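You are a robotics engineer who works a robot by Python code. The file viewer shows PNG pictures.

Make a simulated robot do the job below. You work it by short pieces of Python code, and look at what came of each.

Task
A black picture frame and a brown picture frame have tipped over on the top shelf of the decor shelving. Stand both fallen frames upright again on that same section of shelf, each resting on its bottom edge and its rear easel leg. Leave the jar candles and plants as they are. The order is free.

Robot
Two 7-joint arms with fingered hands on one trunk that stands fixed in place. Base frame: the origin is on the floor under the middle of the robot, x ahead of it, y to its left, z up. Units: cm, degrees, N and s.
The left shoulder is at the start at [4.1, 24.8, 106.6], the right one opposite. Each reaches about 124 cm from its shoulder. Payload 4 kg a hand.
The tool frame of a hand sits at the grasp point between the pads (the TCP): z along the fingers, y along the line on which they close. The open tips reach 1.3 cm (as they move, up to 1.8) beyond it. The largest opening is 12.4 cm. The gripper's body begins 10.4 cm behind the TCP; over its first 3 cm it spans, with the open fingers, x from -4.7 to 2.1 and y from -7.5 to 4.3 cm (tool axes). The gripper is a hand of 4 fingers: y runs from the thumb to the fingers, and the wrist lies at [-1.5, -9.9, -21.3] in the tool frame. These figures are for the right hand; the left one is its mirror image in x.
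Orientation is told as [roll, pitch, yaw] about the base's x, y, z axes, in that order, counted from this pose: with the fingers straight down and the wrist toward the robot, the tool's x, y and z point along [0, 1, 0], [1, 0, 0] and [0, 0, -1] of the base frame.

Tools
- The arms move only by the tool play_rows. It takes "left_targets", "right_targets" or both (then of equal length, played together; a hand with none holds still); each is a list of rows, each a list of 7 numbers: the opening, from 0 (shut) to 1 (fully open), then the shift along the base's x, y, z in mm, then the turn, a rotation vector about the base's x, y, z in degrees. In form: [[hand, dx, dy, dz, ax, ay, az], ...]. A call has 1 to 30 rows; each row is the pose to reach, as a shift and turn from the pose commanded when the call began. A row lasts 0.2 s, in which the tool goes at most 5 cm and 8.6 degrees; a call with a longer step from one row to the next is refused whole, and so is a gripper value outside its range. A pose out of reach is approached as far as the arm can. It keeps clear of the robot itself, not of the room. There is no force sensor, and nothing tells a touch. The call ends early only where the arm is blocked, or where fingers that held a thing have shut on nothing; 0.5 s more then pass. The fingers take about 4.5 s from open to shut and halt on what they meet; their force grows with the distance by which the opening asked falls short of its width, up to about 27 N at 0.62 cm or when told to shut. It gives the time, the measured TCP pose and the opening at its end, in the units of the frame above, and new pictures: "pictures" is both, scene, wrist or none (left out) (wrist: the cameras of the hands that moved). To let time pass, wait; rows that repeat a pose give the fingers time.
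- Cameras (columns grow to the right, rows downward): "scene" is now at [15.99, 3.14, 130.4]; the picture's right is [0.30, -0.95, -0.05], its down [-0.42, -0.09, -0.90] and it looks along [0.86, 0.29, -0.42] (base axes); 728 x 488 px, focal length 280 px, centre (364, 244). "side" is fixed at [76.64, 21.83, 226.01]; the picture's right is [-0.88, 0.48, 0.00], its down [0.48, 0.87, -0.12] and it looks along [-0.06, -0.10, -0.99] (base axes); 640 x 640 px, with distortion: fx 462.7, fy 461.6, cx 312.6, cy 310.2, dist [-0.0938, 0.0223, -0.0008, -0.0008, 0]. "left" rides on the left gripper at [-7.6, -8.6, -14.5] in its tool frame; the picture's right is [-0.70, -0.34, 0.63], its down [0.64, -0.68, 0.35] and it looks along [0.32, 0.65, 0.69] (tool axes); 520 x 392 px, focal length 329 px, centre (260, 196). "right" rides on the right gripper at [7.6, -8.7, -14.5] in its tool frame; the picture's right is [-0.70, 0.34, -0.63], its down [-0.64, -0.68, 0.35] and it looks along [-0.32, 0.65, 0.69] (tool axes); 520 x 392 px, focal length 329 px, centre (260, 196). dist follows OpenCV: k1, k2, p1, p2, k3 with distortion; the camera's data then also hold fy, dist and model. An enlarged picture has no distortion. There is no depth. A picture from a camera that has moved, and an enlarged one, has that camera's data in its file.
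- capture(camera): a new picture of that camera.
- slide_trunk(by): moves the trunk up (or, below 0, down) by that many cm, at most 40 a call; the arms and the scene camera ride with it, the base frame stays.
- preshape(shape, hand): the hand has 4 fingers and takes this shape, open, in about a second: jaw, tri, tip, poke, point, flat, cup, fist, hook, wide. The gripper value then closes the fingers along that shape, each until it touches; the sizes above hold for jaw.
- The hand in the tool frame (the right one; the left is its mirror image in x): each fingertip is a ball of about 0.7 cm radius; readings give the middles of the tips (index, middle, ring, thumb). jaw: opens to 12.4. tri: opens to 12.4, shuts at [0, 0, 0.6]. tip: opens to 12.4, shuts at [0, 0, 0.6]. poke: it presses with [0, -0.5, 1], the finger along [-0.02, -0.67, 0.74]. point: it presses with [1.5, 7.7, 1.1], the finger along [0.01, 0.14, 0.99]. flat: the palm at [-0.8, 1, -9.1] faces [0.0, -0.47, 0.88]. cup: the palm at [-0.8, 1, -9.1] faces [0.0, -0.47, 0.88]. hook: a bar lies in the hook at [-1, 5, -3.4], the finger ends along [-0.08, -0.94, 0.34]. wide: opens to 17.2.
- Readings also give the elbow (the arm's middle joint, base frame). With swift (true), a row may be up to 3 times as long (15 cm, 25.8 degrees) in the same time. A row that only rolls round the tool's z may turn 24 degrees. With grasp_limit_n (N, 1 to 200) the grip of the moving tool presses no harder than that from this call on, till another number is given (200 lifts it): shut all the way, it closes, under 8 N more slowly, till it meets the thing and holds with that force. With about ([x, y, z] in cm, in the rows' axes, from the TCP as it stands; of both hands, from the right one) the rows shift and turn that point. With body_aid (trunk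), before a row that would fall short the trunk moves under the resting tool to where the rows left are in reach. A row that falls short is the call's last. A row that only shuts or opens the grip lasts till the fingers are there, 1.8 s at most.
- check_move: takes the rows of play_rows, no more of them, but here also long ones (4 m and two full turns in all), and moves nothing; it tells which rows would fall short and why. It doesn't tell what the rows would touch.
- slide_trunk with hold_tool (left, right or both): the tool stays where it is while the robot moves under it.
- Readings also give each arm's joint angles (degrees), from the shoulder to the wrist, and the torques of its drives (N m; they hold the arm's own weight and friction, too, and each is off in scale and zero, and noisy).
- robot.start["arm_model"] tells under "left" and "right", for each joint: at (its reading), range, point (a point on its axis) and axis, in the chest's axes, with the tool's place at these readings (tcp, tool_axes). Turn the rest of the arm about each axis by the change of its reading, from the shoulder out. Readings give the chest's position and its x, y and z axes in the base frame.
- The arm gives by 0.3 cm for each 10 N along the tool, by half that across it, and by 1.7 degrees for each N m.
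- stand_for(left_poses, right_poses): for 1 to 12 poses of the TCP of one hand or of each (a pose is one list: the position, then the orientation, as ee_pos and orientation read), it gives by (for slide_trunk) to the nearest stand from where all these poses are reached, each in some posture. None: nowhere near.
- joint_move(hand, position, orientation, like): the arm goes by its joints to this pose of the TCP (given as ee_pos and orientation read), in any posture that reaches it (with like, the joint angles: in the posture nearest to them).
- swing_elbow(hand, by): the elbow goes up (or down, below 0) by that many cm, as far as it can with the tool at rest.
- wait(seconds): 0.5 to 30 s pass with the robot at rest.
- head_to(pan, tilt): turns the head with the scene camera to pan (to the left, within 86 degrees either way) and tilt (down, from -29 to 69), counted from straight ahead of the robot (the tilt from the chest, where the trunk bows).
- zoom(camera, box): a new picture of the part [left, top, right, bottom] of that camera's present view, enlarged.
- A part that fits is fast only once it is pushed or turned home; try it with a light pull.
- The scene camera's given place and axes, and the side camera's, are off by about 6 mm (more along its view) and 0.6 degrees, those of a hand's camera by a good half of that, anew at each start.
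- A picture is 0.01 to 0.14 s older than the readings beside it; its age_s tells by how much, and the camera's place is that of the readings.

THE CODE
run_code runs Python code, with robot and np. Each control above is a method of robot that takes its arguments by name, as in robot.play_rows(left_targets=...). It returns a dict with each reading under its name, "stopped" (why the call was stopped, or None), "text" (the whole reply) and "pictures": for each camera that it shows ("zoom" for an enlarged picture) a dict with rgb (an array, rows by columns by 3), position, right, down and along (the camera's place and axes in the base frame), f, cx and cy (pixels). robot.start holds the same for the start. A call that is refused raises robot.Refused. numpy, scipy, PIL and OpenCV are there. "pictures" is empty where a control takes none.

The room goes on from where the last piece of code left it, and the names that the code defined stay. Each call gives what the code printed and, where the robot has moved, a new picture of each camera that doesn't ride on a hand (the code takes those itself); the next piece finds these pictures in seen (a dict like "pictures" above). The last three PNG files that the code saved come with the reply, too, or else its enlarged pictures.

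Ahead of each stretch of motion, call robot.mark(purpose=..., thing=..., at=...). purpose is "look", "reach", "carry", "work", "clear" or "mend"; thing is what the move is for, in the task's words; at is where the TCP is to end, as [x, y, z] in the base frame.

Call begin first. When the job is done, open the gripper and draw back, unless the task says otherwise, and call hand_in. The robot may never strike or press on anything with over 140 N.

Request:
begin()

```text
The code runs in /workdir/runs/start0.
time_s: 0.0
left_ee_pos: [74.81, 44.19, 143.59]
left_orientation: [-0.1, 0.1, -0.1]
left_finger_gap: 12.36
left_shape: jaw
left_fingertips: [[-0.78, 6.92, 0.6], [0.84, 6.85, 0.51], [2.62, 6.97, 0.05], [0.02, -7.01, 0.08]]
left_joint angles: [120.1, 40.2, -46.2, 69.3, 64.8, -115.6, 18.7]
left_joint torques: [39.49, -9.93, 11.66, 2.38, -1.0, 0.12, 0.29]
left_elbow: [41.48, 56.36, 124.29]
right_ee_pos: [81.33, -18.86, 139.23]
right_orientation: [-0.1, 0.1, 0.0]
right_finger_gap: 12.38
right_shape: jaw
right_fingertips: [[0.83, 6.92, 0.5], [-0.95, 6.94, 0.48], [-2.69, 6.97, -0.02], [0.01, -6.91, 0.05]]
right_joint angles: [128.9, 29.6, -73.6, 70.2, -100.1, 100.0, -141.2]
right_joint torques: [44.62, -7.28, 12.11, -1.32, -0.5, -0.72, -0.02]
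right_elbow: [44.13, -47.79, 130.99]
trunk travel left (down, up): [-22.9, 24.9]
chest position: [0.8, 0.17, 106.97]
chest axes: [[0.988, -0.0002, -0.1542], [0.0, 1.0, -0.0012], [0.1542, 0.0012, 0.988]]
head pan, tilt: [17.6, 16.7]
at 0 s; pictures: scene, side
```

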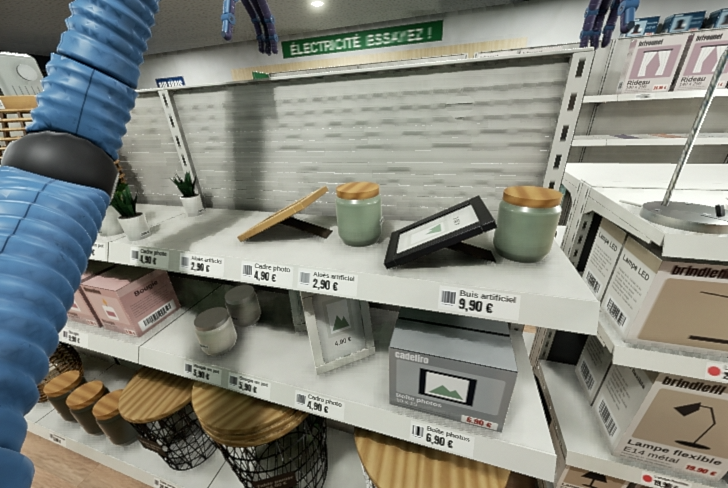

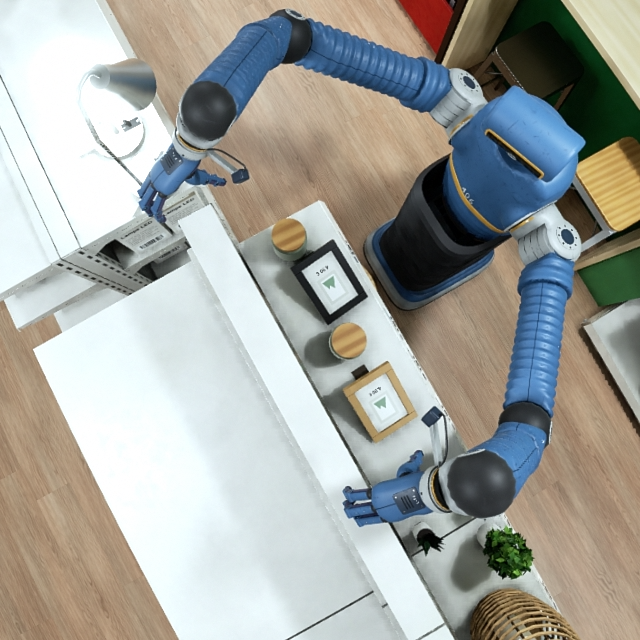

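```python
print(robot.start.keys())
print(robot.start['arm_model'])
from PIL import Image
import json
for k,p in robot.start['pictures'].items():
    print(k, {kk:(vv if kk!='rgb' else vv.shape) for kk,vv in p.items()})
z1=robot.zoom(camera='scene',box=[370,170,570,304])
z2=robot.zoom(camera='scene',box=[220,160,400,280])
z3=robot.zoom(camera='side',box=[250,200,390,340])
for z in (z1,z2,z3):
    p=z['pictures']['zoom'];print({kk:(vv if kk!='rgb' else vv.shape) for kk,vv in p.items()})
```

```text
dict_keys(['stopped', 'text', 'time_s', 'left_ee_pos', 'left_orientation', 'left_finger_gap', 'left_shape', 'left_fingertips', 'left_joint angles', 'left_joint torques', 'left_elbow', 'right_ee_pos', 'right_orientation', 'right_finger_gap', 'right_shape', 'right_fingertips', 'right_joint angles', 'right_joint torques', 'right_elbow', 'trunk travel left (down, up)', 'chest position', 'chest axes', 'head pan, tilt', 'pictures', 'arm_model'])
{'left': {'at': [120.12, 40.21, -46.24, 69.33, 64.81, -115.63, 18.68], 'range': [[-66.0, 170.0], [-23.0, 147.0], [-147.0, 147.0], [2.0, 144.0], [-164.0, 164.0], [-115.0, 115.0], [-172.0, 172.0]], 'point': [[3.33, 16.15, 0.15], [3.33, 24.68, 0.16], [13.59, 34.75, 6.21], [37.74, 56.22, 23.37], [44.22, 54.69, 37.69], [53.37, 45.26, 67.56], [57.33, 45.26, 63.75]], 'axis': [[0.0002, -1.0, -0.0012], [-0.5071, -0.0011, 0.8619], [-0.6581, -0.6453, -0.388], [0.7512, -0.5276, -0.3966], [-0.2802, 0.2892, -0.9154], [-0.2212, -0.9473, -0.2316], [-0.721, -0.0011, 0.693]], 'slides': [False, False, False, False, False, False, False], 'tcp': [66.54, 43.78, 48.08], 'tool_axes': [[-0.0008, 1.0, 0.0007], [0.9873, 0.0007, 0.1587], [0.1587, 0.0008, -0.9873]]}, 'right': {'at': [128.95, 29.61, -73.65, 70.19, -100.13, 100.05, -141.17], 'range': [[-66.0, 170.0], [-23.0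, 147.0], [-147.0, 147.0], [2.0, 144.0], [-164.0, 164.0], [-115.0, 115.0], [-172.0, 172.0]], 'point': [[3.33, -16.4, 0.11], [3.34, -24.93, 0.1], [13.83, -32.65, 8.68], [39.02, -47.61, 30.6], [47.33, -40.87, 42.21], [60.56, -20.74, 64.23], [64.52, -20.73, 60.42]], 'axis': [[0.0002, -1.0, -0.0012], [0.6333, 0.001, -0.7739], [0.6729, -0.4947, 0.55], [-0.7153, -0.2456, 0.6542], [0.4054, 0.6167, 0.6748], [-0.4345, 0.7794, -0.4513], [0.7212, 0.001, -0.6927]], 'slides': [False, False, False, False, False, False, False], 'tcp': [73.73, -19.21, 44.76], 'tool_axes': [[-0.0002, 1.0, 0.0012], [0.9873, 0.0, 0.1591], [0.1591, 0.0012, -0.9873]]}}
scene {'position': array([ 15.99,   3.14, 130.4 ]), 'right': array([ 0.2989, -0.9532, -0.0455]), 'down': array([-0.4179, -0.0879, -0.9042]), 'along': array([ 0.8579,  0.2893, -0.4246]), 'f': 279.8, 'cx': 364.0, 'cy': 244.0, 'age_s': 0.021, 'rgb': (488, 728, 3)}
right {'position': array([ 72.78, -11.19, 153.82]), 'right': array([ 0.3381, -0.6959,  0.6336]), 'down': array([-0.6822, -0.645 , -0.3444]), 'along': array([ 0.6483, -0.3158, -0.6928]), 'f': 328.8, 'cx': 260.0, 'cy': 196.0, 'age_s': 0.046, 'rgb': (392, 520, 3)}
left {'position': array([ 66.37,  36.51, 158.07]), 'right': array([-0.336 , -0.6977, -0.6327]), 'down': array([-0.6823,  0.6434, -0.3472]), 'along': array([ 0.6492,  0.315 , -0.6923]), 'f': 328.8, 'cx': 260.0, 'cy': 196.0, 'age_s': 0.044, 'rgb': (392, 520, 3)}
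side {'position': array([ 76.64,  21.83, 226.01]), 'right': array([-0.8763,  0.4817,  0.    ]), 'down': array([ 0.4783,  0.8702, -0.1185]), 'along': array([-0.0571, -0.1039, -0.993 ]), 'f': 462.7, 'cx': 312.6, 'cy': 310.2, 'fy': 461.6, 'dist': array([-0.0938,  0.0223, -0.0008, -0.0008,  0.    ]), 'model': 'radial', 'age_s': 0.042, 'rgb': (640, 640, 3)}
{'position': array([ 15.99,   3.14, 130.4 ]), 'right': array([ 0.2989, -0.9532, -0.0455]), 'down': array([-0.4179, -0.0879, -0.9042]), 'along': array([ 0.8579,  0.2893, -0.4246]), 'f': 1018.4, 'cx': -21.8, 'cy': 269.5, 'age_s': 0.021, 'rgb': (488, 728, 3)}
{'position': array([ 15.99,   3.14, 130.4 ]), 'right': array([ 0.2989, -0.9532, -0.0455]), 'down': array([-0.4179, -0.0879, -0.9042]), 'along': array([ 0.8579,  0.2893, -0.4246]), 'f': 1131.6, 'cx': 582.4, 'cy': 341.1, 'age_s': 0.021, 'rgb': (488, 728, 3)}
{'position': array([ 76.64,  21.83, 226.01]), 'right': array([-0.8763,  0.4817,  0.    ]), 'down': array([ 0.4783,  0.8702, -0.1185]), 'along': array([-0.0571, -0.1039, -0.993 ]), 'f': 2095.1, 'cx': 285.8, 'cy': 504.1, 'age_s': 0.042, 'rgb': (640, 640, 3)}
at 0 s; pictures: 002_zoom.png, 003_zoom.png, 004_zoom.png
```

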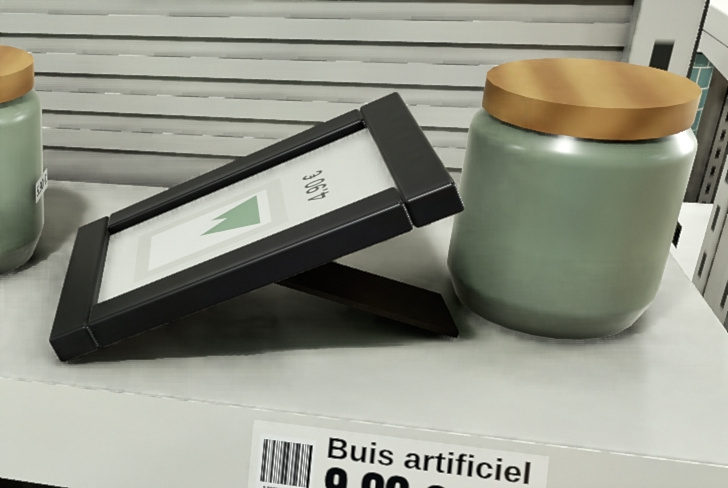

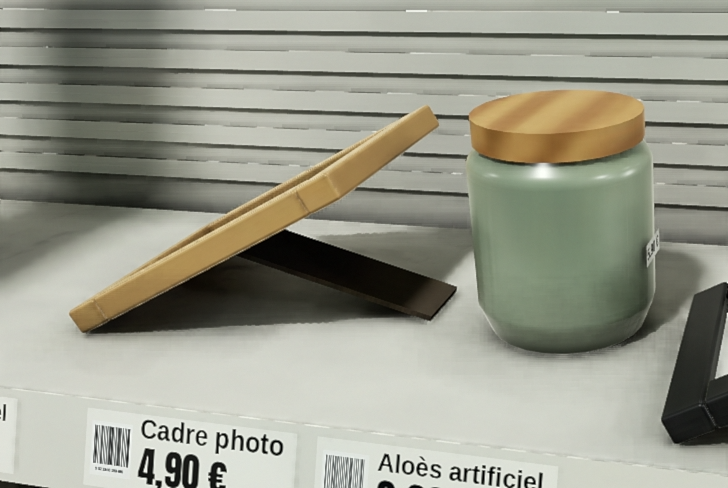

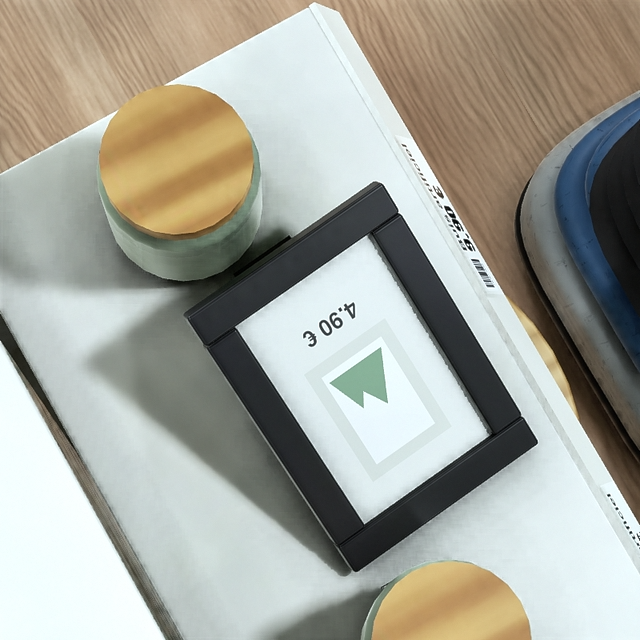

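```python
Z={}
Z['sb']=z1['pictures']['zoom'];Z['sw']=z2['pictures']['zoom'];Z['tb']=z3['pictures']['zoom']
Z['tw']=robot.zoom(camera='side',box=[305,315,445,455])['pictures']['zoom']
for c in ['left','right']:
    p=robot.capture(camera=c)['pictures'][c]
    Z[c+'0']=p
Image.fromarray(Z['tw']['rgb']).save('a.png')
Image.fromarray(np.hstack([Z['left0']['rgb'],Z['right0']['rgb']])).save('b.png')
Z['low']=robot.zoom(camera='scene',box=[270,280,420,380])['pictures']['zoom']
Image.fromarray(Z['low']['rgb']).save('c.png')
```

```text
at 0 s; pictures: a.png, b.png, c.png
```

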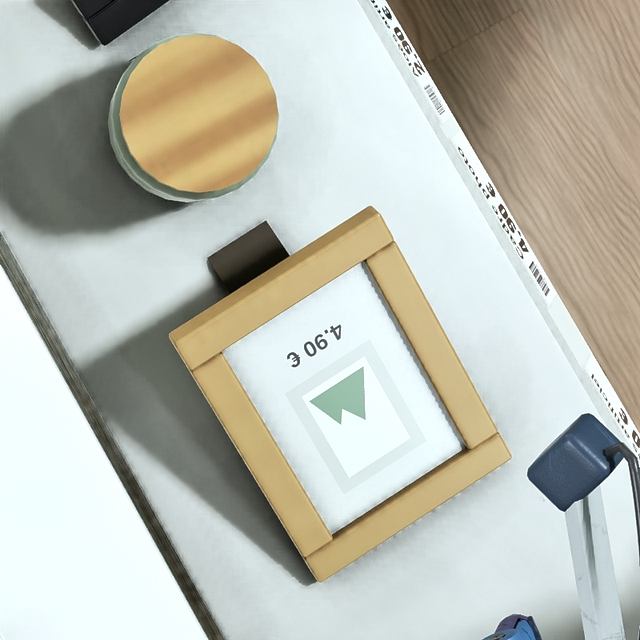

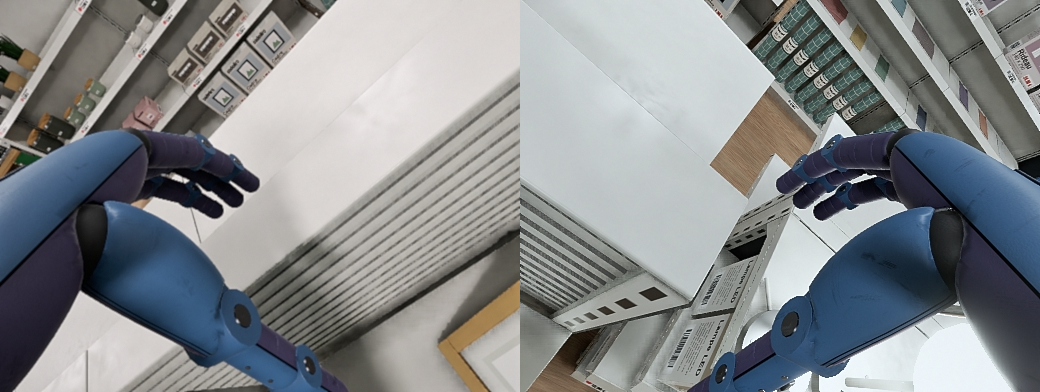

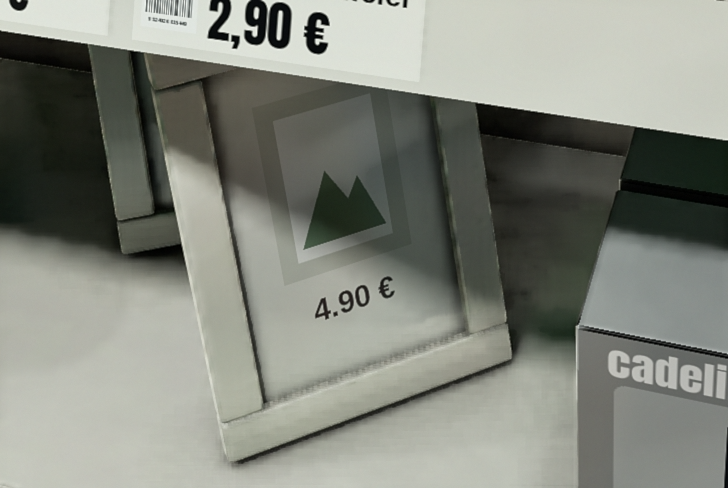

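```python
import cv2
def ray(p,uv):
    u,v=uv
    if 'dist' in p:
        K=np.array([[p['f'],0,p['cx']],[0,p.get('fy',p['f']),p['cy']],[0,0,1]])
        xy=cv2.undistortPoints(np.array([[[u,v]]],float),K,np.array(p['dist']))[0,0]
    else: xy=[(u-p['cx'])/p['f'],(v-p['cy'])/p['f']]
    d=p['along']+xy[0]*p['right']+xy[1]*p['down']
    return np.array(p['position']),d/np.linalg.norm(d)
def proj(p,X):
    X=np.atleast_2d(X)-p['position']
    x=X@p['right']/(X@p['along']);y=X@p['down']/(X@p['along'])
    if 'dist' in p:
        k1,k2,p1,p2,k3=p['dist'];r2=x*x+y*y;s=1+k1*r2+k2*r2*r2
        x,y=x*s+2*p1*x*y+p2*(r2+2*x*x),y*s+p1*(r2+2*y*y)+2*p2*x*y
    return np.c_[p['cx']+p['f']*x,p['cy']+p.get('fy',p['f'])*y]
def tri(*obs):
    A=np.zeros((3,3));b=np.zeros(3);R=[ray(*o) for o in obs]
    for o,d in R:
        M=np.eye(3)-np.outer(d,d);A+=M;b+=M@o
    X=np.linalg.solve(A,b)
    return X.round(2),[round(float(np.linalg.norm(np.cross(X-o,d))),2) for o,d in R]
def onz(p,uv,z):
    o,d=ray(p,uv);return (o+d*(z-o[2])/d[2]).round(2)
for n,a,b in [('bot near',(455,183),(383,187)),('bot far',(397,93),(191,321)),('top near',(51,340),(538,443)),('top far',(80,227),(354,572)),('lidR',(592,83),(176,161))]:
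    print(n,tri((Z['sb'],a),(Z['tb'],b)))
for n,a,b in [('bot near',(326,172),(379,215)),('bot far',(428,106),(174,343)),('top near',(69,312),(511,457)),('leg near',(429,320),(267,222)),('leg far',(457,289),(208,259)),('lid',(557,111),(198,113))]:
    print(n,tri((Z['sw'],a),(Z['tw'],b)))
Z['s1']=robot.zoom(camera='scene',box=[380,190,502,272])['pictures']['zoom']
Z['s2']=robot.zoom(camera='scene',box=[225,175,347,257])['pictures']['zoom']
Z['t1']=robot.zoom(camera='side',box=[276,228,382,334])['pictures']['zoom']
Z['t2']=robot.zoom(camera='side',box=[326,348,432,454])['pictures']['zoom']
Image.fromarray(Z['s1']['rgb']).resize((1456,976),Image.LANCZOS).save('a.png')
Image.fromarray(Z['s2']['rgb']).resize((1456,976),Image.LANCZOS).save('b.png')
Image.fromarray(np.hstack([Z['t1']['rgb'],Z['t2']['rgb']])).save('c.png')
```

```text
bot near (array([ 57.34,  -2.59, 115.58]), [0.26, 0.26])
bot far (array([ 69.98,  -1.09, 115.66]), [0.26, 0.26])
top near (array([ 55.53,  13.22, 107.58]), [0.08, 0.08])
top far (array([ 68.34,  14.64, 107.76]), [0.07, 0.07])
lidR (array([ 66.6 ,  -8.79, 117.33]), [0.29, 0.29])
bot near (array([ 60.44,  30.13, 115.85]), [0.03, 0.03])
bot far (array([ 73.18,  30.76, 115.82]), [0.06, 0.06])
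top near (array([ 59.46,  45.97, 107.83]), [0.08, 0.08])
leg near (array([ 64.91,  28.05, 106.59]), [0.0, 0.0])
leg far (array([ 68.92,  28.21, 106.69]), [0.04, 0.04])
lid (array([ 66.35,  20.81, 117.5 ]), [0.0, 0.0])
at 0 s; pictures: a.png, b.png, c.png
```

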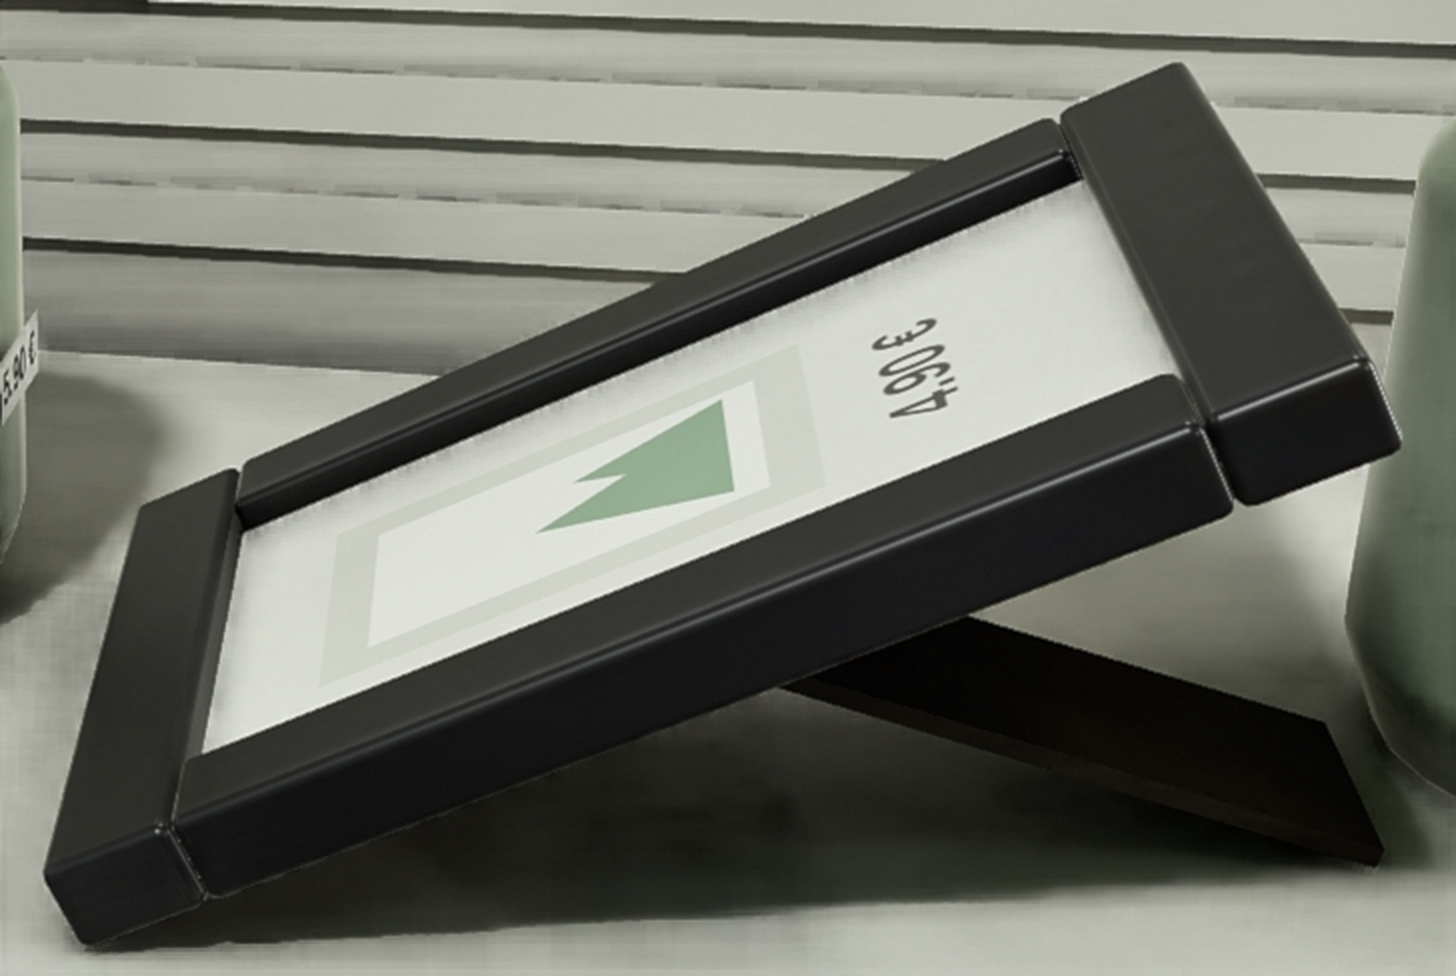

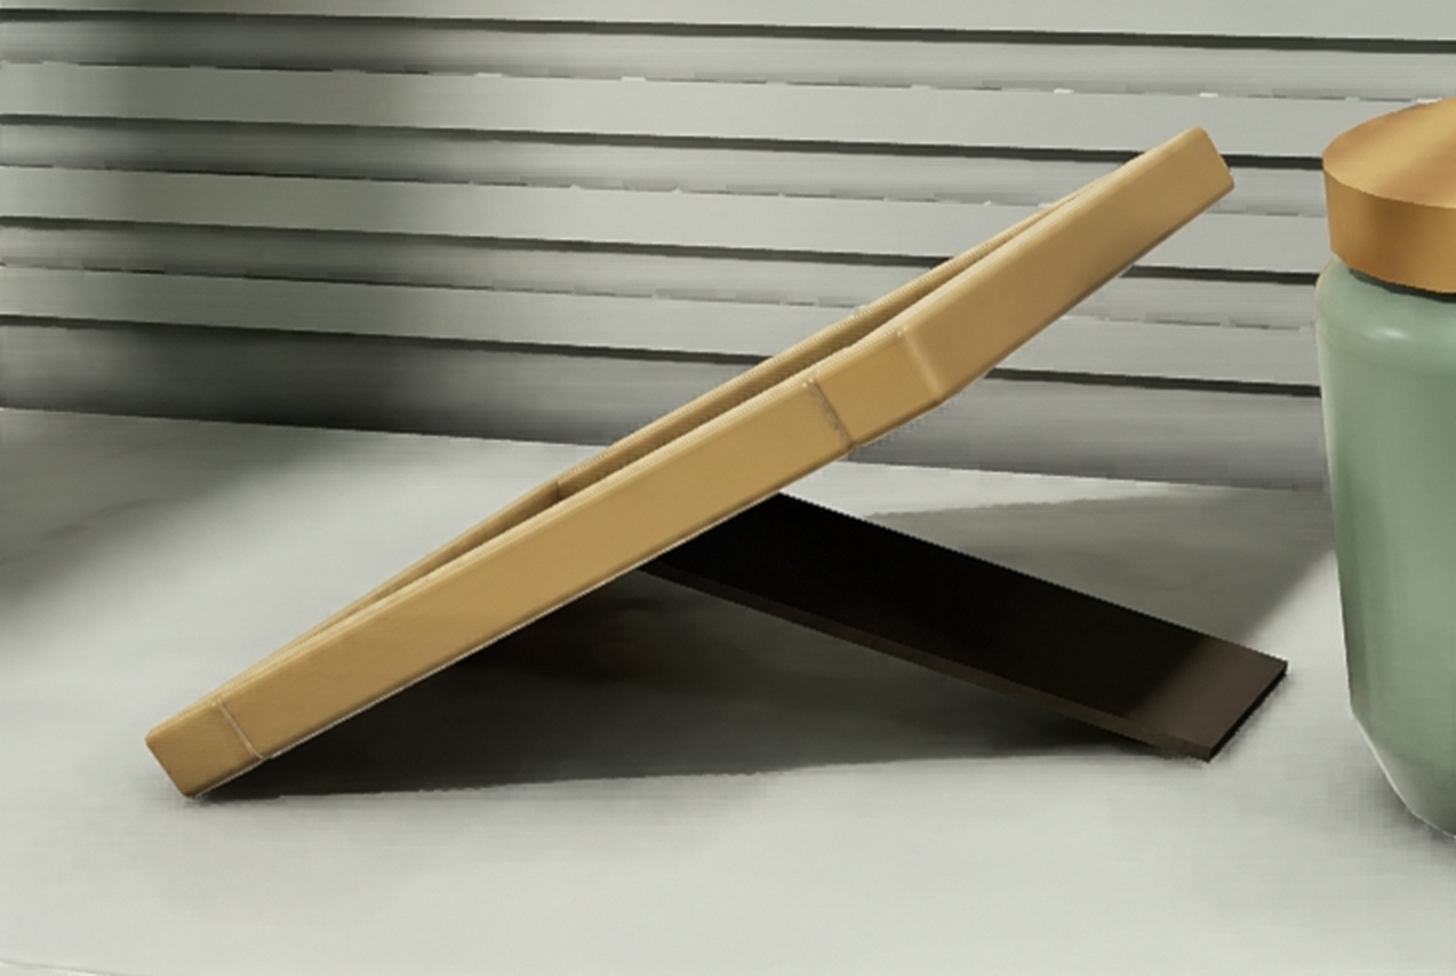

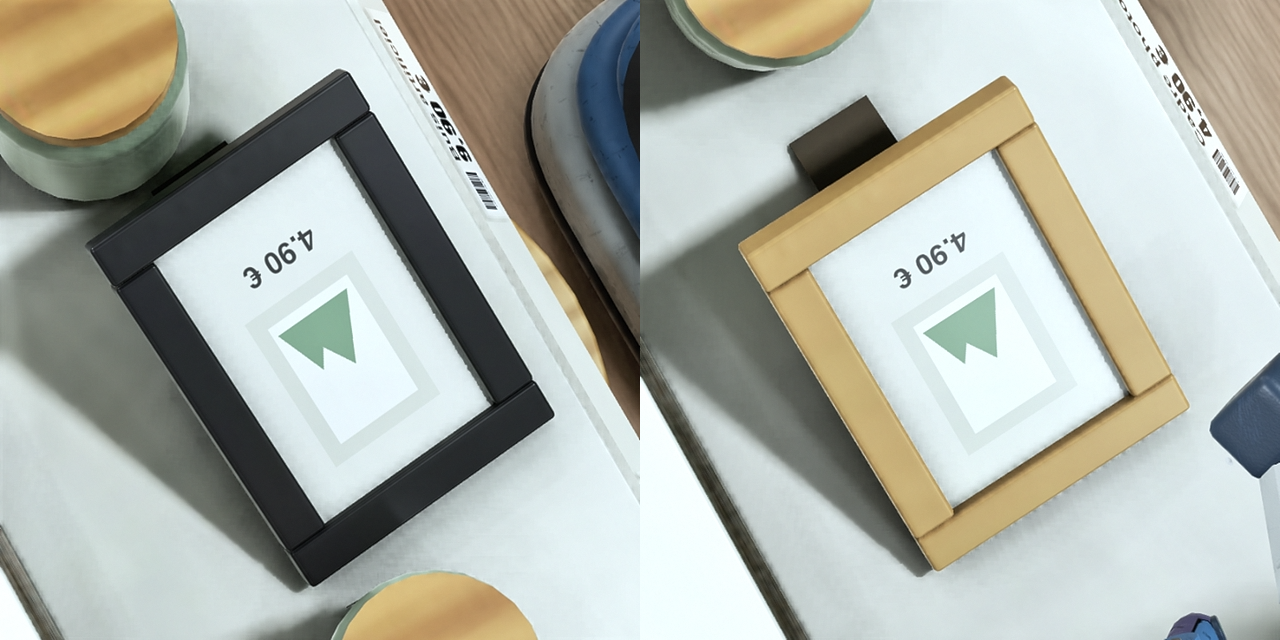

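```python
from scipy.spatial.transform import Rotation as Rot
R0=np.array([[0,1,0],[1,0,0],[0,0,-1]],float).T
def Rof(ori): return Rot.from_euler('xyz',ori,degrees=True).as_matrix()@R0
def oriof(R): return Rot.from_matrix(R@R0.T).as_euler('xyz',degrees=True)
def tips(r,h): return np.array(r[h+'_ee_pos'])+np.array(r[h+'_fingertips'])@Rof(r[h+'_orientation']).T
S=robot.start
def draw(p,pts,col=(255,0,0),img=None,r=3):
    im=p['rgb'].copy() if img is None else img
    for u,v in proj(p,pts): cv2.circle(im,(int(round(u)),int(round(v))),r,col,1)
    return im
Z['sfL']=robot.zoom(camera='scene',box=[190,0,312,82])['pictures']['zoom']
Z['sfR']=robot.zoom(camera='scene',box=[550,0,672,82])['pictures']['zoom']
Z['tfL']=robot.zoom(camera='side',box=[330,435,436,541])['pictures']['zoom']
Z['tfR']=robot.zoom(camera='side',box=[128,140,234,246])['pictures']['zoom']
Image.fromarray(np.hstack([draw(Z['sfL'],tips(S,'left')),draw(Z['sfR'],tips(S,'right'))])).save('a.png')
Image.fromarray(np.hstack([draw(Z['tfL'],tips(S,'left')),draw(Z['tfR'],tips(S,'right'))])).save('b.png')
Image.fromarray(draw(Z['left0'],tips(S,'left'))).resize((1560,1176),Image.LANCZOS).save('c.png')
for k,h in [('sfL','left'),('sfR','right'),('tfL','left'),('tfR','right'),('left0','left')]: print(k,proj(Z[k],tips(S,h)).round(0).tolist())
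```

```text
sfL [[524.0, 327.0], [486.0, 328.0], [445.0, 319.0], [240.0, 234.0]]
sfR [[211.0, 311.0], [279.0, 304.0], [351.0, 279.0], [476.0, 186.0]]
tfL [[103.0, 305.0], [131.0, 353.0], [158.0, 413.0], [516.0, 105.0]]
tfR [[223.0, 455.0], [199.0, 410.0], [170.0, 362.0], [574.0, 239.0]]
left0 [[254.0, 184.0], [237.0, 200.0], [216.0, 212.0], [342.0, 417.0]]
at 0 s; pictures: a.png, b.png, c.png
```

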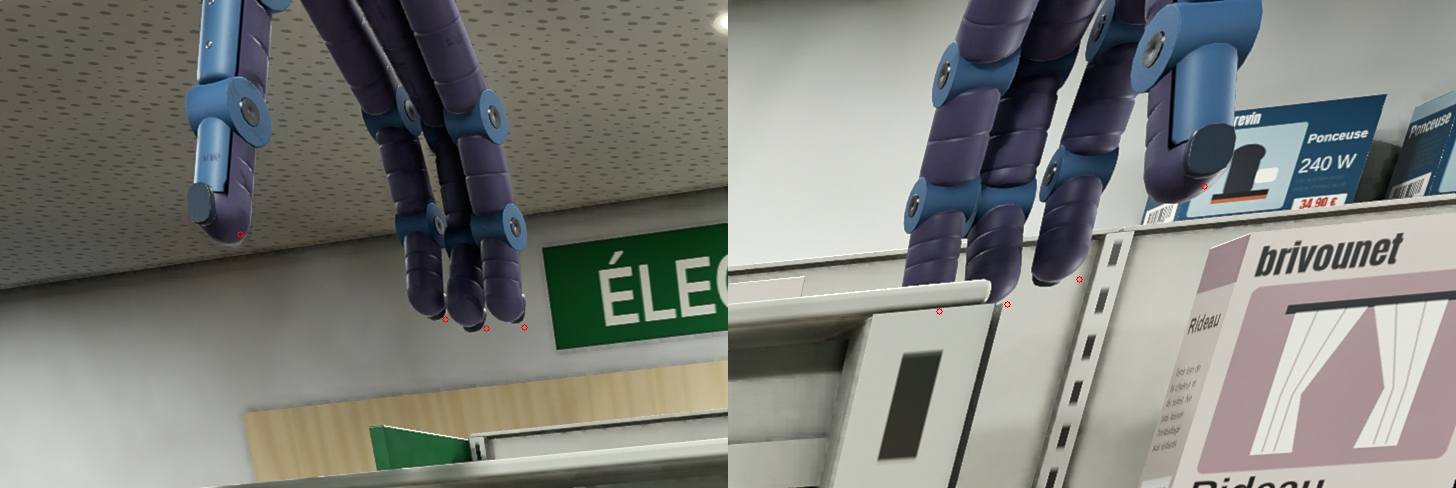

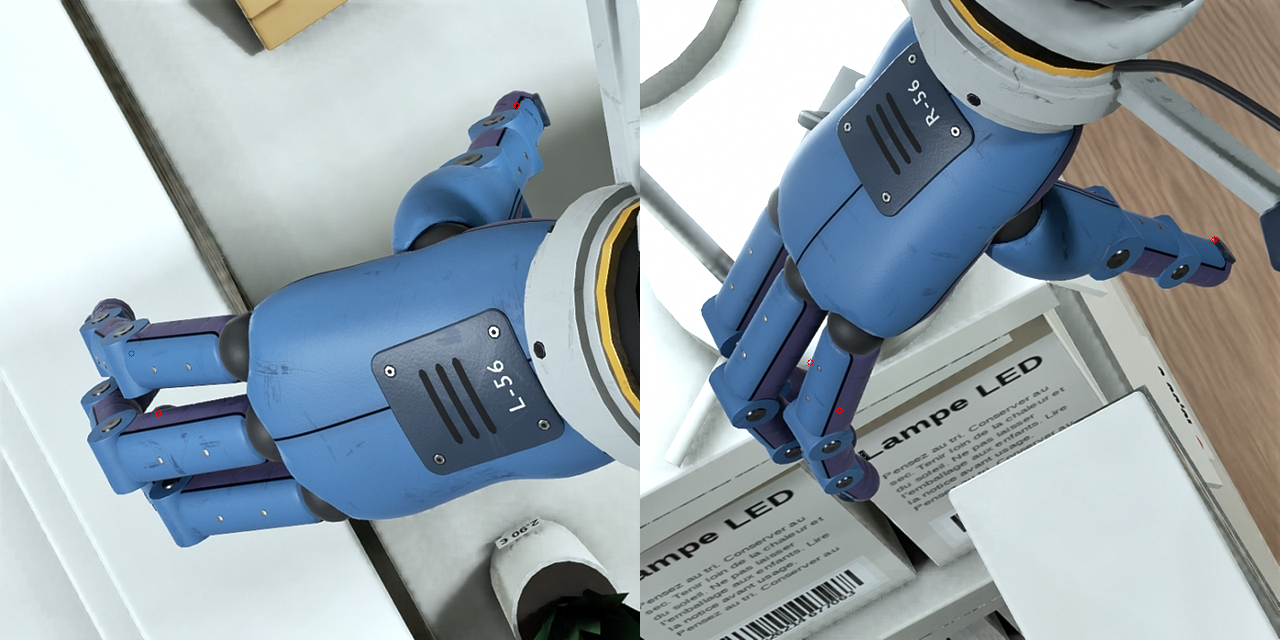

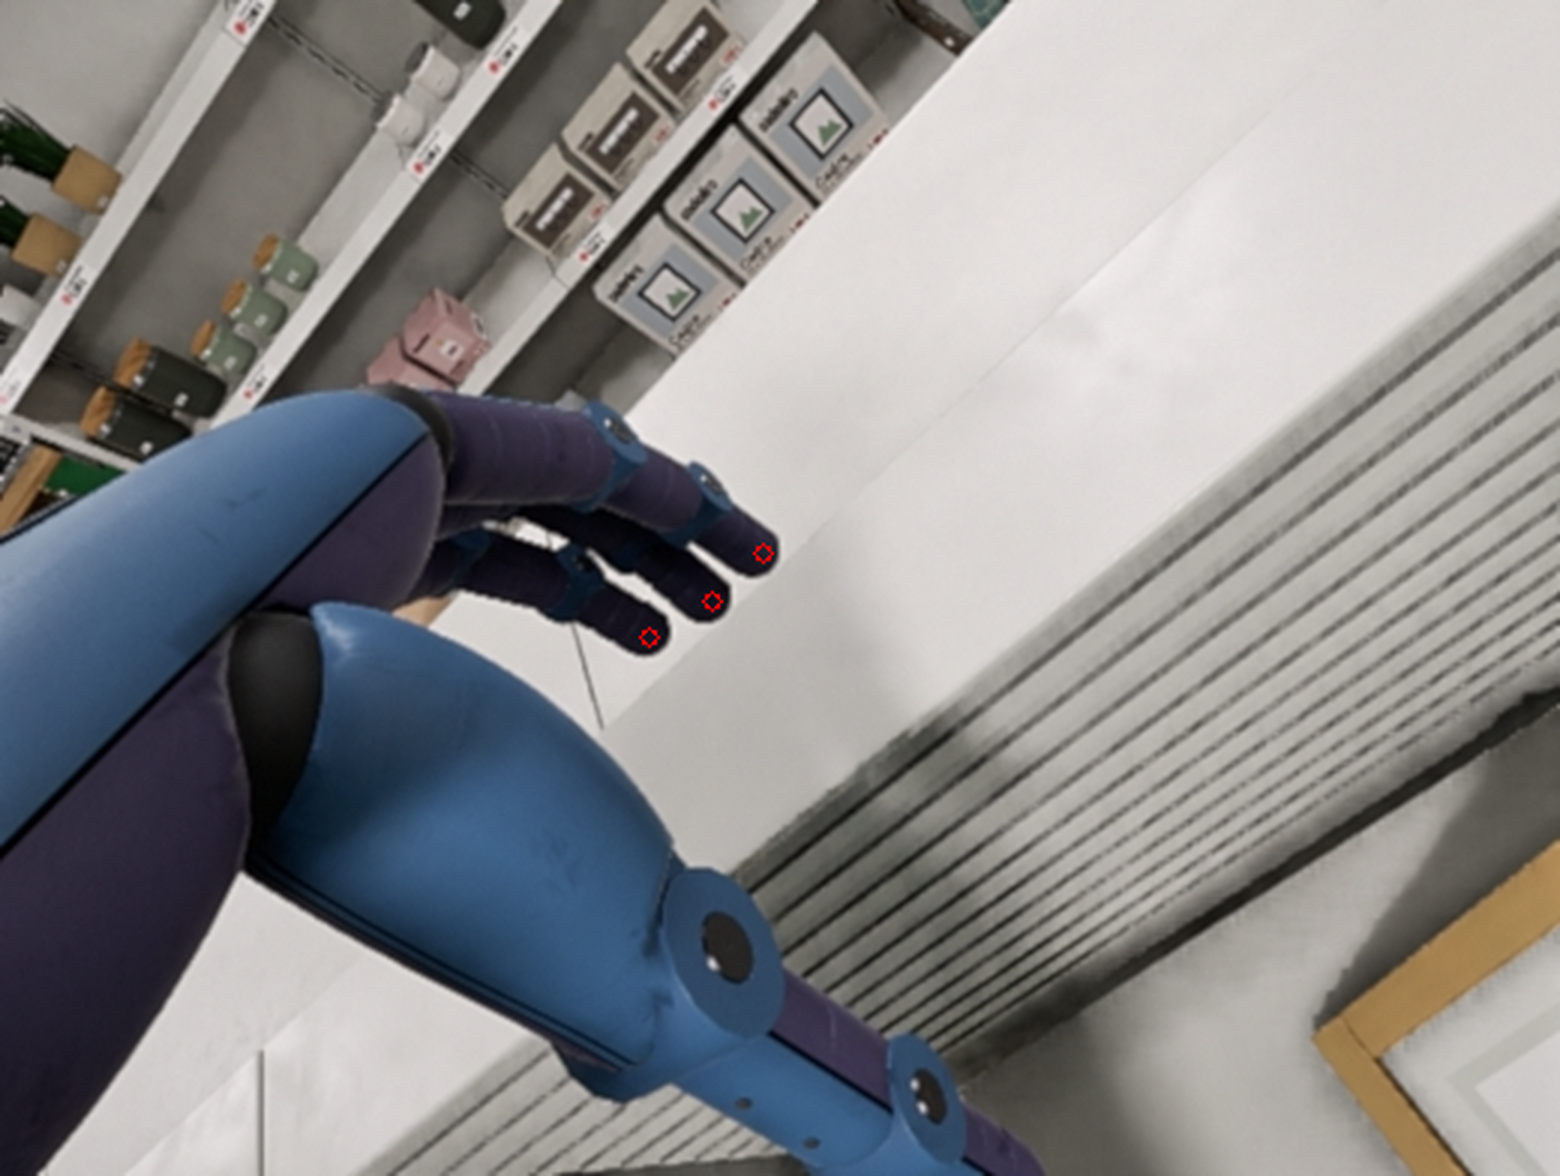

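```python
from scipy.optimize import least_squares
CAMS=['scene','side','left','right']
def camof(k): return 'left' if k.startswith('left') else 'right' if k.startswith('right') else 'side' if k.startswith('t') else 'scene'
def corr(p,e):
    M=np.c_[p['right'],p['down'],p['along']]
    q=dict(p);q['position']=p['position']+M@e[:3]
    M2=M@Rot.from_rotvec(np.radians(e[3:6])).as_matrix()
    q['right'],q['down'],q['along']=M2.T
    return q
# frame coords: u (near->far when lying), v (bottom->top), n (front normal); origin at centre of bottom back edge
def fpts(d):
    W,H,T,lv,ln,lw=d
    P={}
    for a,v in (('b',0),('t',H)):
        for b,u in (('n',-W/2),('f',W/2)):
            for c,n in (('F',T),('B',0)): P[a+b+c]=np.array([u,v,n])
    ld=np.array([0,-0.72,-0.69]);lnrm=np.array([0,-0.69,0.72])
    for b,u in (('n',-lw/2),('f',lw/2)):
        P['l'+b+'L']=np.array([u,lv,ln]);P['l'+b+'U']=np.array([u,lv,ln])+0.4*lnrm
    return P
def lying(d,x,y,yaw,zs):
    W,H,T,lv,ln,lw=d
    tilt=np.arctan2(-ln,H-lv)
    R=Rot.from_euler('xz',[-tilt,np.radians(yaw)]).as_matrix()
    return R,np.array([x,y,zs+H*np.sin(tilt)])
h2=lambda d:{k:((v[0]-.5)/2,(v[1]-.5)/2) for k,v in d.items()}
OBS=[('s1','black',h2(dict(bnF=(1370,355),bnB=(1404,447),bfF=(1182,60),tnF=(43,872),tnB=(84,948),tfF=(140,506),lnU=(1383,848),lnL=(1378,866),lfU=(1325,722)))),
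('t1','black',dict(bnF=(348,72),bnB=(338,67),bfF=(92,254),bfB=(85,244),tfF=(313,587),tnF=(555,415))),
('s2','brown',h2(dict(bnF=(903,328),bnB=(942,402),bfF=(1201,125),bfB=(1237,186),tnF=(144,738),tnB=(187,799),lnU=(1214,745),lnL=(1209,761),lfU=(1287,660),lfL=(1285,675)))),
('t2','brown',dict(bnF=(376,85),bnB=(365,75),bfF=(105,256),bfB=(98,244),tfF=(296,572),tnF=(550,408),lnU=(226,95),lfU=(147,144))),
('left0','brown',dict(tfF=(1311/3,1037/3)))]
tl,tr=tips(S,'left'),tips(S,'right')
KN=[('sfL',tl,[(504,304),(466,306),(425,297),(227,221)]),('sfR',tr[1:],[(264,278),(331,259),(448,172)]),
('tfL',tl[[0,3]],[(110,316),(518,108)]),('tfR',tr[[0,3]],[(220,480),(566,268)]),('left0',tl[:3],[(756/3,553/3),(708/3,598/3),(646/3,632/3)])]
def unpack(x):
    return {c:x[6*i:6*i+6] for i,c in enumerate(CAMS)},x[24:30],x[30],{'black':x[31:34],'brown':x[34:37]}
def res(x):
    E,d,zs,F=unpack(x);r=[];P=fpts(d)
    for c in CAMS:
        s=1 if c in('scene','side') else .55
        r+=list(E[c]/(s*np.array([.4,.4,.7,.4,.4,.4])))
    for k,f,o in OBS:
        p=corr(Z[k],E[camof(k)]);R,t=lying(d,*F[f],zs)
        for n,uv in o.items():
            X=R@P[n]+t;dep=(X-p['position'])@p['along']
            r+=list((proj(p,X)[0]-uv)*dep/p['f']/0.08)
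    for k,X,uv in KN:
        p=corr(Z[k],E[camof(k)]);dep=(X-p['position'])@p['along']
        r+=list(((proj(p,X)-np.array(uv))*dep[:,None]/p['f']/0.2).ravel())
    return np.array(r)
x0=np.r_[np.zeros(24),13,18,1.5,2.5,-8,4,106.3,63.6,-2.5,6,66.8,30,3]
sol=least_squares(res,x0);E,dims,zs,FP=unpack(sol.x)
sd=np.sqrt(np.diag(np.linalg.inv(sol.jac.T@sol.jac)))
np.set_printoptions(precision=2,suppress=True,linewidth=160)
print(E,dims,zs,FP,sol.cost,len(sol.fun));print(sd[24:])
C=lambda k:corr(Z[k],E[camof(k)])
Z['s0']=S['pictures']['scene'];Z['t0']=S['pictures']['side']
print('tilt',np.degrees(np.arctan2(-dims[4],dims[1]-dims[3])),'lean',np.degrees(np.arctan2(fpts(dims)['lnU'][1],-fpts(dims)['lnU'][2])))
print('cap corner',tri((C('sfR'),(262,281)),(C('tfR'),(503,390))),tri((C('sfR'),(262,281)),(C('tfR'),(503,390)),(C('right0'),(170,303))))
print('wall foot',onz(C('s2'),(0,204),zs),onz(C('s2'),(660,245),zs),onz(C('s1'),(200,186),zs))
print('front edge',onz(C('sw'),(0,388),zs),onz(C('sw'),(600,460),zs),onz(C('sb'),(700,465),zs),onz(C('tb'),(312,5),zs))
print('lids',tri((C('sb'),(592,83)),(C('tb'),(176,161))),tri((C('sw'),(557,111)),(C('tw'),(198,113))))
print('divider',onz(C('t0'),(470,520),zs),onz(C('t0'),(410,556),zs),'plant',tri((C('s0'),(190,198)),(C('t0'),(426,537))),tri((C('s0'),(132,216)),(C('t0'),(497,541))))
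```

```text
{'scene': array([ 0.01,  0.29,  0.02, -0.26,  0.39,  0.15]), 'side': array([ 0.16, -0.03, -0.43,  0.31, -0.09,  0.61]), 'left': array([ 0.08,  0.03, -0.66, -0.19,  0.16,  0.08]), 'right': array([ 0.,  0., -0., -0., -0., -0.])} [12.92 17.94  1.32  2.09 -8.04  4.  ] 106.0625240554778 {'black': array([63.26, -3.  ,  5.97]), 'brown': array([66.68, 29.4 ,  2.53])} 20.192585175593077 120
[0.05 0.06 0.04 0.05 0.04 0.08 0.11 0.12 0.09 0.19 0.11 0.09 0.19]
tilt 26.90279687756317 lean 13.135211611538857
cap corner (array([ 78.47, -16.71, 137.7 ]), [0.01, 0.01]) (array([ 78.39, -16.71, 137.67]), [0.04, 0.08, 0.1])
wall foot [ 78.38  65.86 106.06] [ 78.48  30.97 106.06] [ 78.38  11.09 106.06]
front edge [ 53.37  44.94 106.06] [ 53.43  14.97 106.06] [ 53.23 -12.51 106.06] [ 53.34 -16.73 106.06]
lids (array([ 66.08,  -9.33, 116.97]), [0.09, 0.09]) (array([ 66.11,  20.33, 117.03]), [0.0, 0.0])
divider [ 60.97  75.58 106.06] [ 78.79  75.57 106.06] plant (array([ 73.06,  71.44, 110.76]), [0.04, 0.04]) (array([ 60.09,  80.  , 110.04]), [2.36, 2.36])
at 0 s; pictures: none, as the robot has not moved
```

```python
W,H,T=13.0,18.0,1.4
RG=np.array([[0,1,0],[1,0,0],[0,0,-1]],float).T  # tool axes in frame coords
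def grasp(f,v0=8.7,n0=0.7):
    R,t=lying(dims,*FP[f],zs);return R@np.array([0,v0,n0])+t,R@RG
def standing(x,y,yaw=-90,lean=13.1):
    return Rot.from_euler('xz',[90-lean,yaw],degrees=True).as_matrix(),np.array([x,y,zs])
def place(x,y,yaw=-90,v0=8.7,n0=0.7,lean=13.1):
    R,t=standing(x,y,yaw,lean);return R@np.array([0,v0,n0])+t,R@RG
def row(g,p,R,p0,Rc): return [float(g)]+list(map(float,(np.array(p)-p0)*10))+list(map(float,Rot.from_matrix(R@Rc.T).as_rotvec(degrees=True)))
pL=np.array(S['left_ee_pos']);RL=Rof(S['left_orientation'])
gb,gw=grasp('black'),grasp('brown');pb,pw=place(59,5.5),place(60,39)
for n,(p,R) in dict(gb=gb,gw=gw,pb=pb,pw=pw).items(): print(n,p,oriof(R),'wrist',p+R@[1.5,-9.9,-21.3],'cam',p+R@[-7.6,-8.6,-14.5])
print(robot.stand_for(left_poses=[list(map(float,np.r_[p,oriof(R)])) for p,R in (gb,gw,pb,pw)])['text'])
seq=[([64,44,141],RL),(gw[0]-10*gw[1][:,2],gw[1]),gw,(gw[0]+[-3,0,10],gw[1]),(pw[0]+[0,0,6],pw[1]),pw,(pw[0]-8*pw[1][:,2],pw[1]),([54,25,132],gb[1]),(gb[0]-10*gb[1][:,2],gb[1]),gb,(gb[0]+[-6,0,14],gb[1]),(pb[0]+[-3,0,10],pb[1]),pb,(pb[0]-8*pb[1][:,2],pb[1])]
r=robot.check_move(left_targets=[row(1,p,R,pL,RL) for p,R in seq]);print(r['text']);print(r.keys())
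```

```text
gb [ 62.42   5.03 110.87] [-26.9    0.     5.97] wrist [ 51.44  14.92 129.18] cam [ 53.89   3.92 127.24]
gw [ 66.33  37.47 110.87] [-26.9    0.     2.53] wrist [ 55.95  48.   129.18] cam [ 57.75  36.88 127.24]
pb [ 60.29   5.5  114.69] [ 76.9   0.  -90. ] wrist [ 39.88  15.4  120.98] cam [ 44.44  14.1  110.58]
pw [ 61.29  39.   114.69] [ 76.9   0.  -90. ] wrist [ 40.88  48.9  120.98] cam [ 45.44  47.6  110.58]
by: 0.0
left hand would fall short: row 14 (row 14: joint 4 at its end (1 is at the shoulder); short by 6.5 cm and 0.0 degrees; the last pose is in reach with the trunk moved by -10.0 cm; with body_aid the robot looks for a place from which the rows are in reach)
left fingertips at the last pose, as now bent (base frame): [[52.6, -1.6, 115.7], [53.0, -1.6, 117.4], [52.9, -1.7, 119.2], [52.4, 12.2, 116.6]]
dict_keys(['stopped', 'text', 'left hand would fall short', 'left fingertips at the last pose, as now bent (base frame)', 'pictures'])
at 0 s; pictures: scene, side
```

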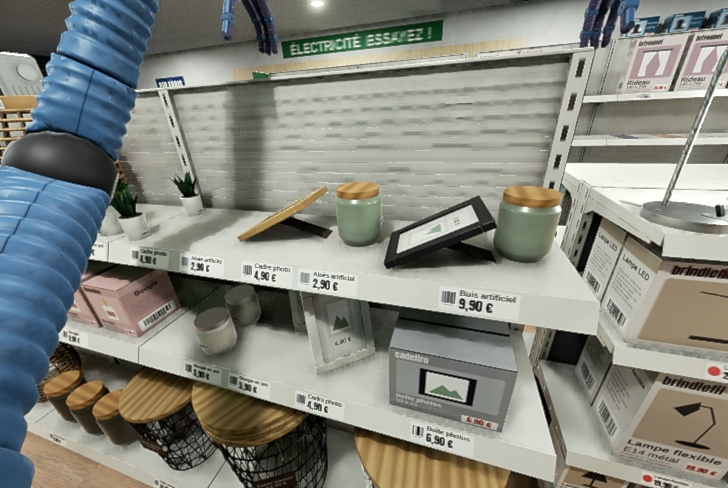

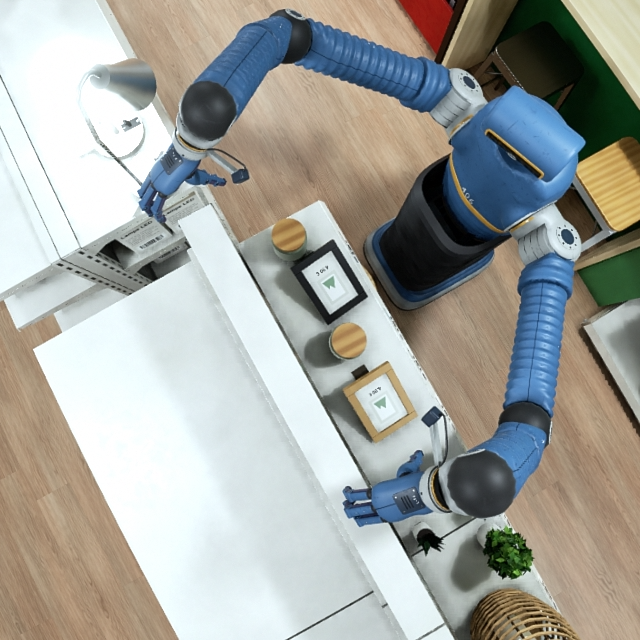

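```python
AM=S['arm_model']['left'];AP=np.array(AM['point']);AA=np.array(AM['axis']);AA/=np.linalg.norm(AA,axis=1)[:,None];Q0=np.array(AM['at']);RNG=np.array(AM['range'])
def fk(q,st):
    Rc=np.array(st['chest axes']).T;pc=np.array(st['chest position'])
    R=np.eye(3);t=np.zeros(3);pts=[];ax=[]
    for i in range(7):
        pts.append(Rc@(R@AP[i]+t)+pc);ax.append(Rc@R@AA[i])
        Ri=Rot.from_rotvec(AA[i]*np.radians(q[i]-Q0[i])).as_matrix()
        t=t+R@(AP[i]-Ri@AP[i]);R=R@Ri
    return Rc@(R@AM['tcp']+t)+pc,Rc@R@np.array(AM['tool_axes']).T,np.array(pts),np.array(ax)
print(fk(Q0,S)[:3])
def ik(q,p,R,st):
    q=np.array(q,float)
    for _ in range(40):
        p1,R1,pts,ax=fk(q,st)
        e=np.r_[p-p1,30*Rot.from_matrix(R@R1.T).as_rotvec()]
        if np.linalg.norm(e)<.01:break
        J=np.r_[np.cross(ax,p1-pts).T,30*ax.T]
        q=np.clip(q+np.degrees(J.T@np.linalg.solve(J@J.T+np.eye(6),e)),RNG[:,0],RNG[:,1])
    return q,np.linalg.norm(e),pts
from scipy.interpolate import PchipInterpolator
from scipy.spatial.transform import Slerp
def path(keys,dp=3.0,da=6.5,ease=True):
    # keys: (g,p,R); smooth curve through the keys, eased at both ends
    P=np.array([k[1] for k in keys],float);Rs=Rot.from_matrix([k[2] for k in keys]);G=[k[0] for k in keys]
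    c=np.maximum(np.linalg.norm(np.diff(P,axis=0),axis=1)/dp,np.degrees((Rs[1:]*Rs[:-1].inv()).magnitude())/da)+1e-6
    s=np.r_[0,np.cumsum(c)];n=max(1,int(np.ceil(s[-1]+(1.6 if ease else 0))))
    w=np.ones(n)
    if ease and n>=4: w[[0,-1]]=.4;w[[1,-2]]=.8
    u=np.minimum(np.cumsum(w)/w.sum()*s[-1],s[-1])
    rv=(Rs*Rs[0].inv()).as_rotvec()
    return list(zip(np.interp(u,s,G),PchipInterpolator(s,P)(u),(Rot.from_rotvec(PchipInterpolator(s,rv)(u))*Rs[0]).as_matrix()))
q=Q0;prev=(1,pL,RL)
for p,R in seq:
    k=(1,np.array(p,float),R)
    mx=0
    for g,pp,RR in path([prev,k]): q,e,pts=ik(q,pp,RR,S);mx=max(mx,e)
    print(np.round(p),q.round(),round(mx,2),'elbow',pts[3].round());prev=k
```

```text
(array([ 73.96,  43.99, 144.16]), array([[-0.,  1.,  0.],
       [ 1.,  0., -0.],
       [-0.,  0., -1.]]), array([[  4.11,  16.32, 106.59],
       [  4.11,  24.85, 106.58],
       [ 15.18,  34.92, 110.97],
       [ 41.69,  56.41, 124.17],
       [ 50.3 ,  54.9 , 137.32],
       [ 63.95,  45.5 , 165.44],
       [ 67.27,  45.5 , 161.06]]))
[ 64  44 141] [ 123.   52.  -54.   87.   80. -115.   30.] 0.01 elbow [ 34.  64. 123.]
[ 66.  42. 120.] [ 95.  70. -48. 105.  94. -84.  48.] 0.0 elbow [ 24.  73. 108.]
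[ 66.  37. 111.] [ 89.  72. -51. 113.  90. -75.  53.] 0.0 elbow [ 23.  74. 106.]
[ 63.  37. 121.] [ 97.  69. -47. 110.  94. -85.  54.] 0.01 elbow [ 25.  73. 109.]
[ 61.  39. 121.] [ 85.  91. -47. 131.  99. -32. -72.] 0.01 elbow [  6.  77. 109.]
[ 61.  39. 115.] [ 80.  95. -52. 134.  96. -24. -74.] 0.0 elbow [  4.  77. 109.]
[ 53.  39. 117.] [ 84. 104. -52. 140. 107. -23. -77.] 0.0 elbow [ -5.  76. 111.]
[ 54  25 132] [ 107.   54.  -39.  116.   93. -104.   77.] 0.01 elbow [ 36.  66. 114.]
[ 62.  10. 120.] [100.  42. -50. 120.  76. -97.  86.] 0.0 elbow [ 44.  58. 110.]
[ 62.   5. 111.] [ 94.  40. -54. 124.  68. -93.  91.] 0.0 elbow [ 46.  56. 105.]
[ 56.   5. 125.] [ 106.   37.  -49.  120.   80. -102.   94.] 0.0 elbow [ 47.  54. 115.]
[ 57.   5. 125.] [111.  48. -64. 139.  53. -65. -14.] 0.01 elbow [ 40.  61. 116.]
[ 60.   5. 115.] [101.  49. -69. 142.  39. -61. -13.] 0.0 elbow [ 40.  62. 110.]
[ 52.   5. 117.] [106.  49. -66. 144.  43. -69.  -7.] 6.08 elbow [ 40.  62. 113.]
at 0 s; pictures: none, as the robot has not moved
```

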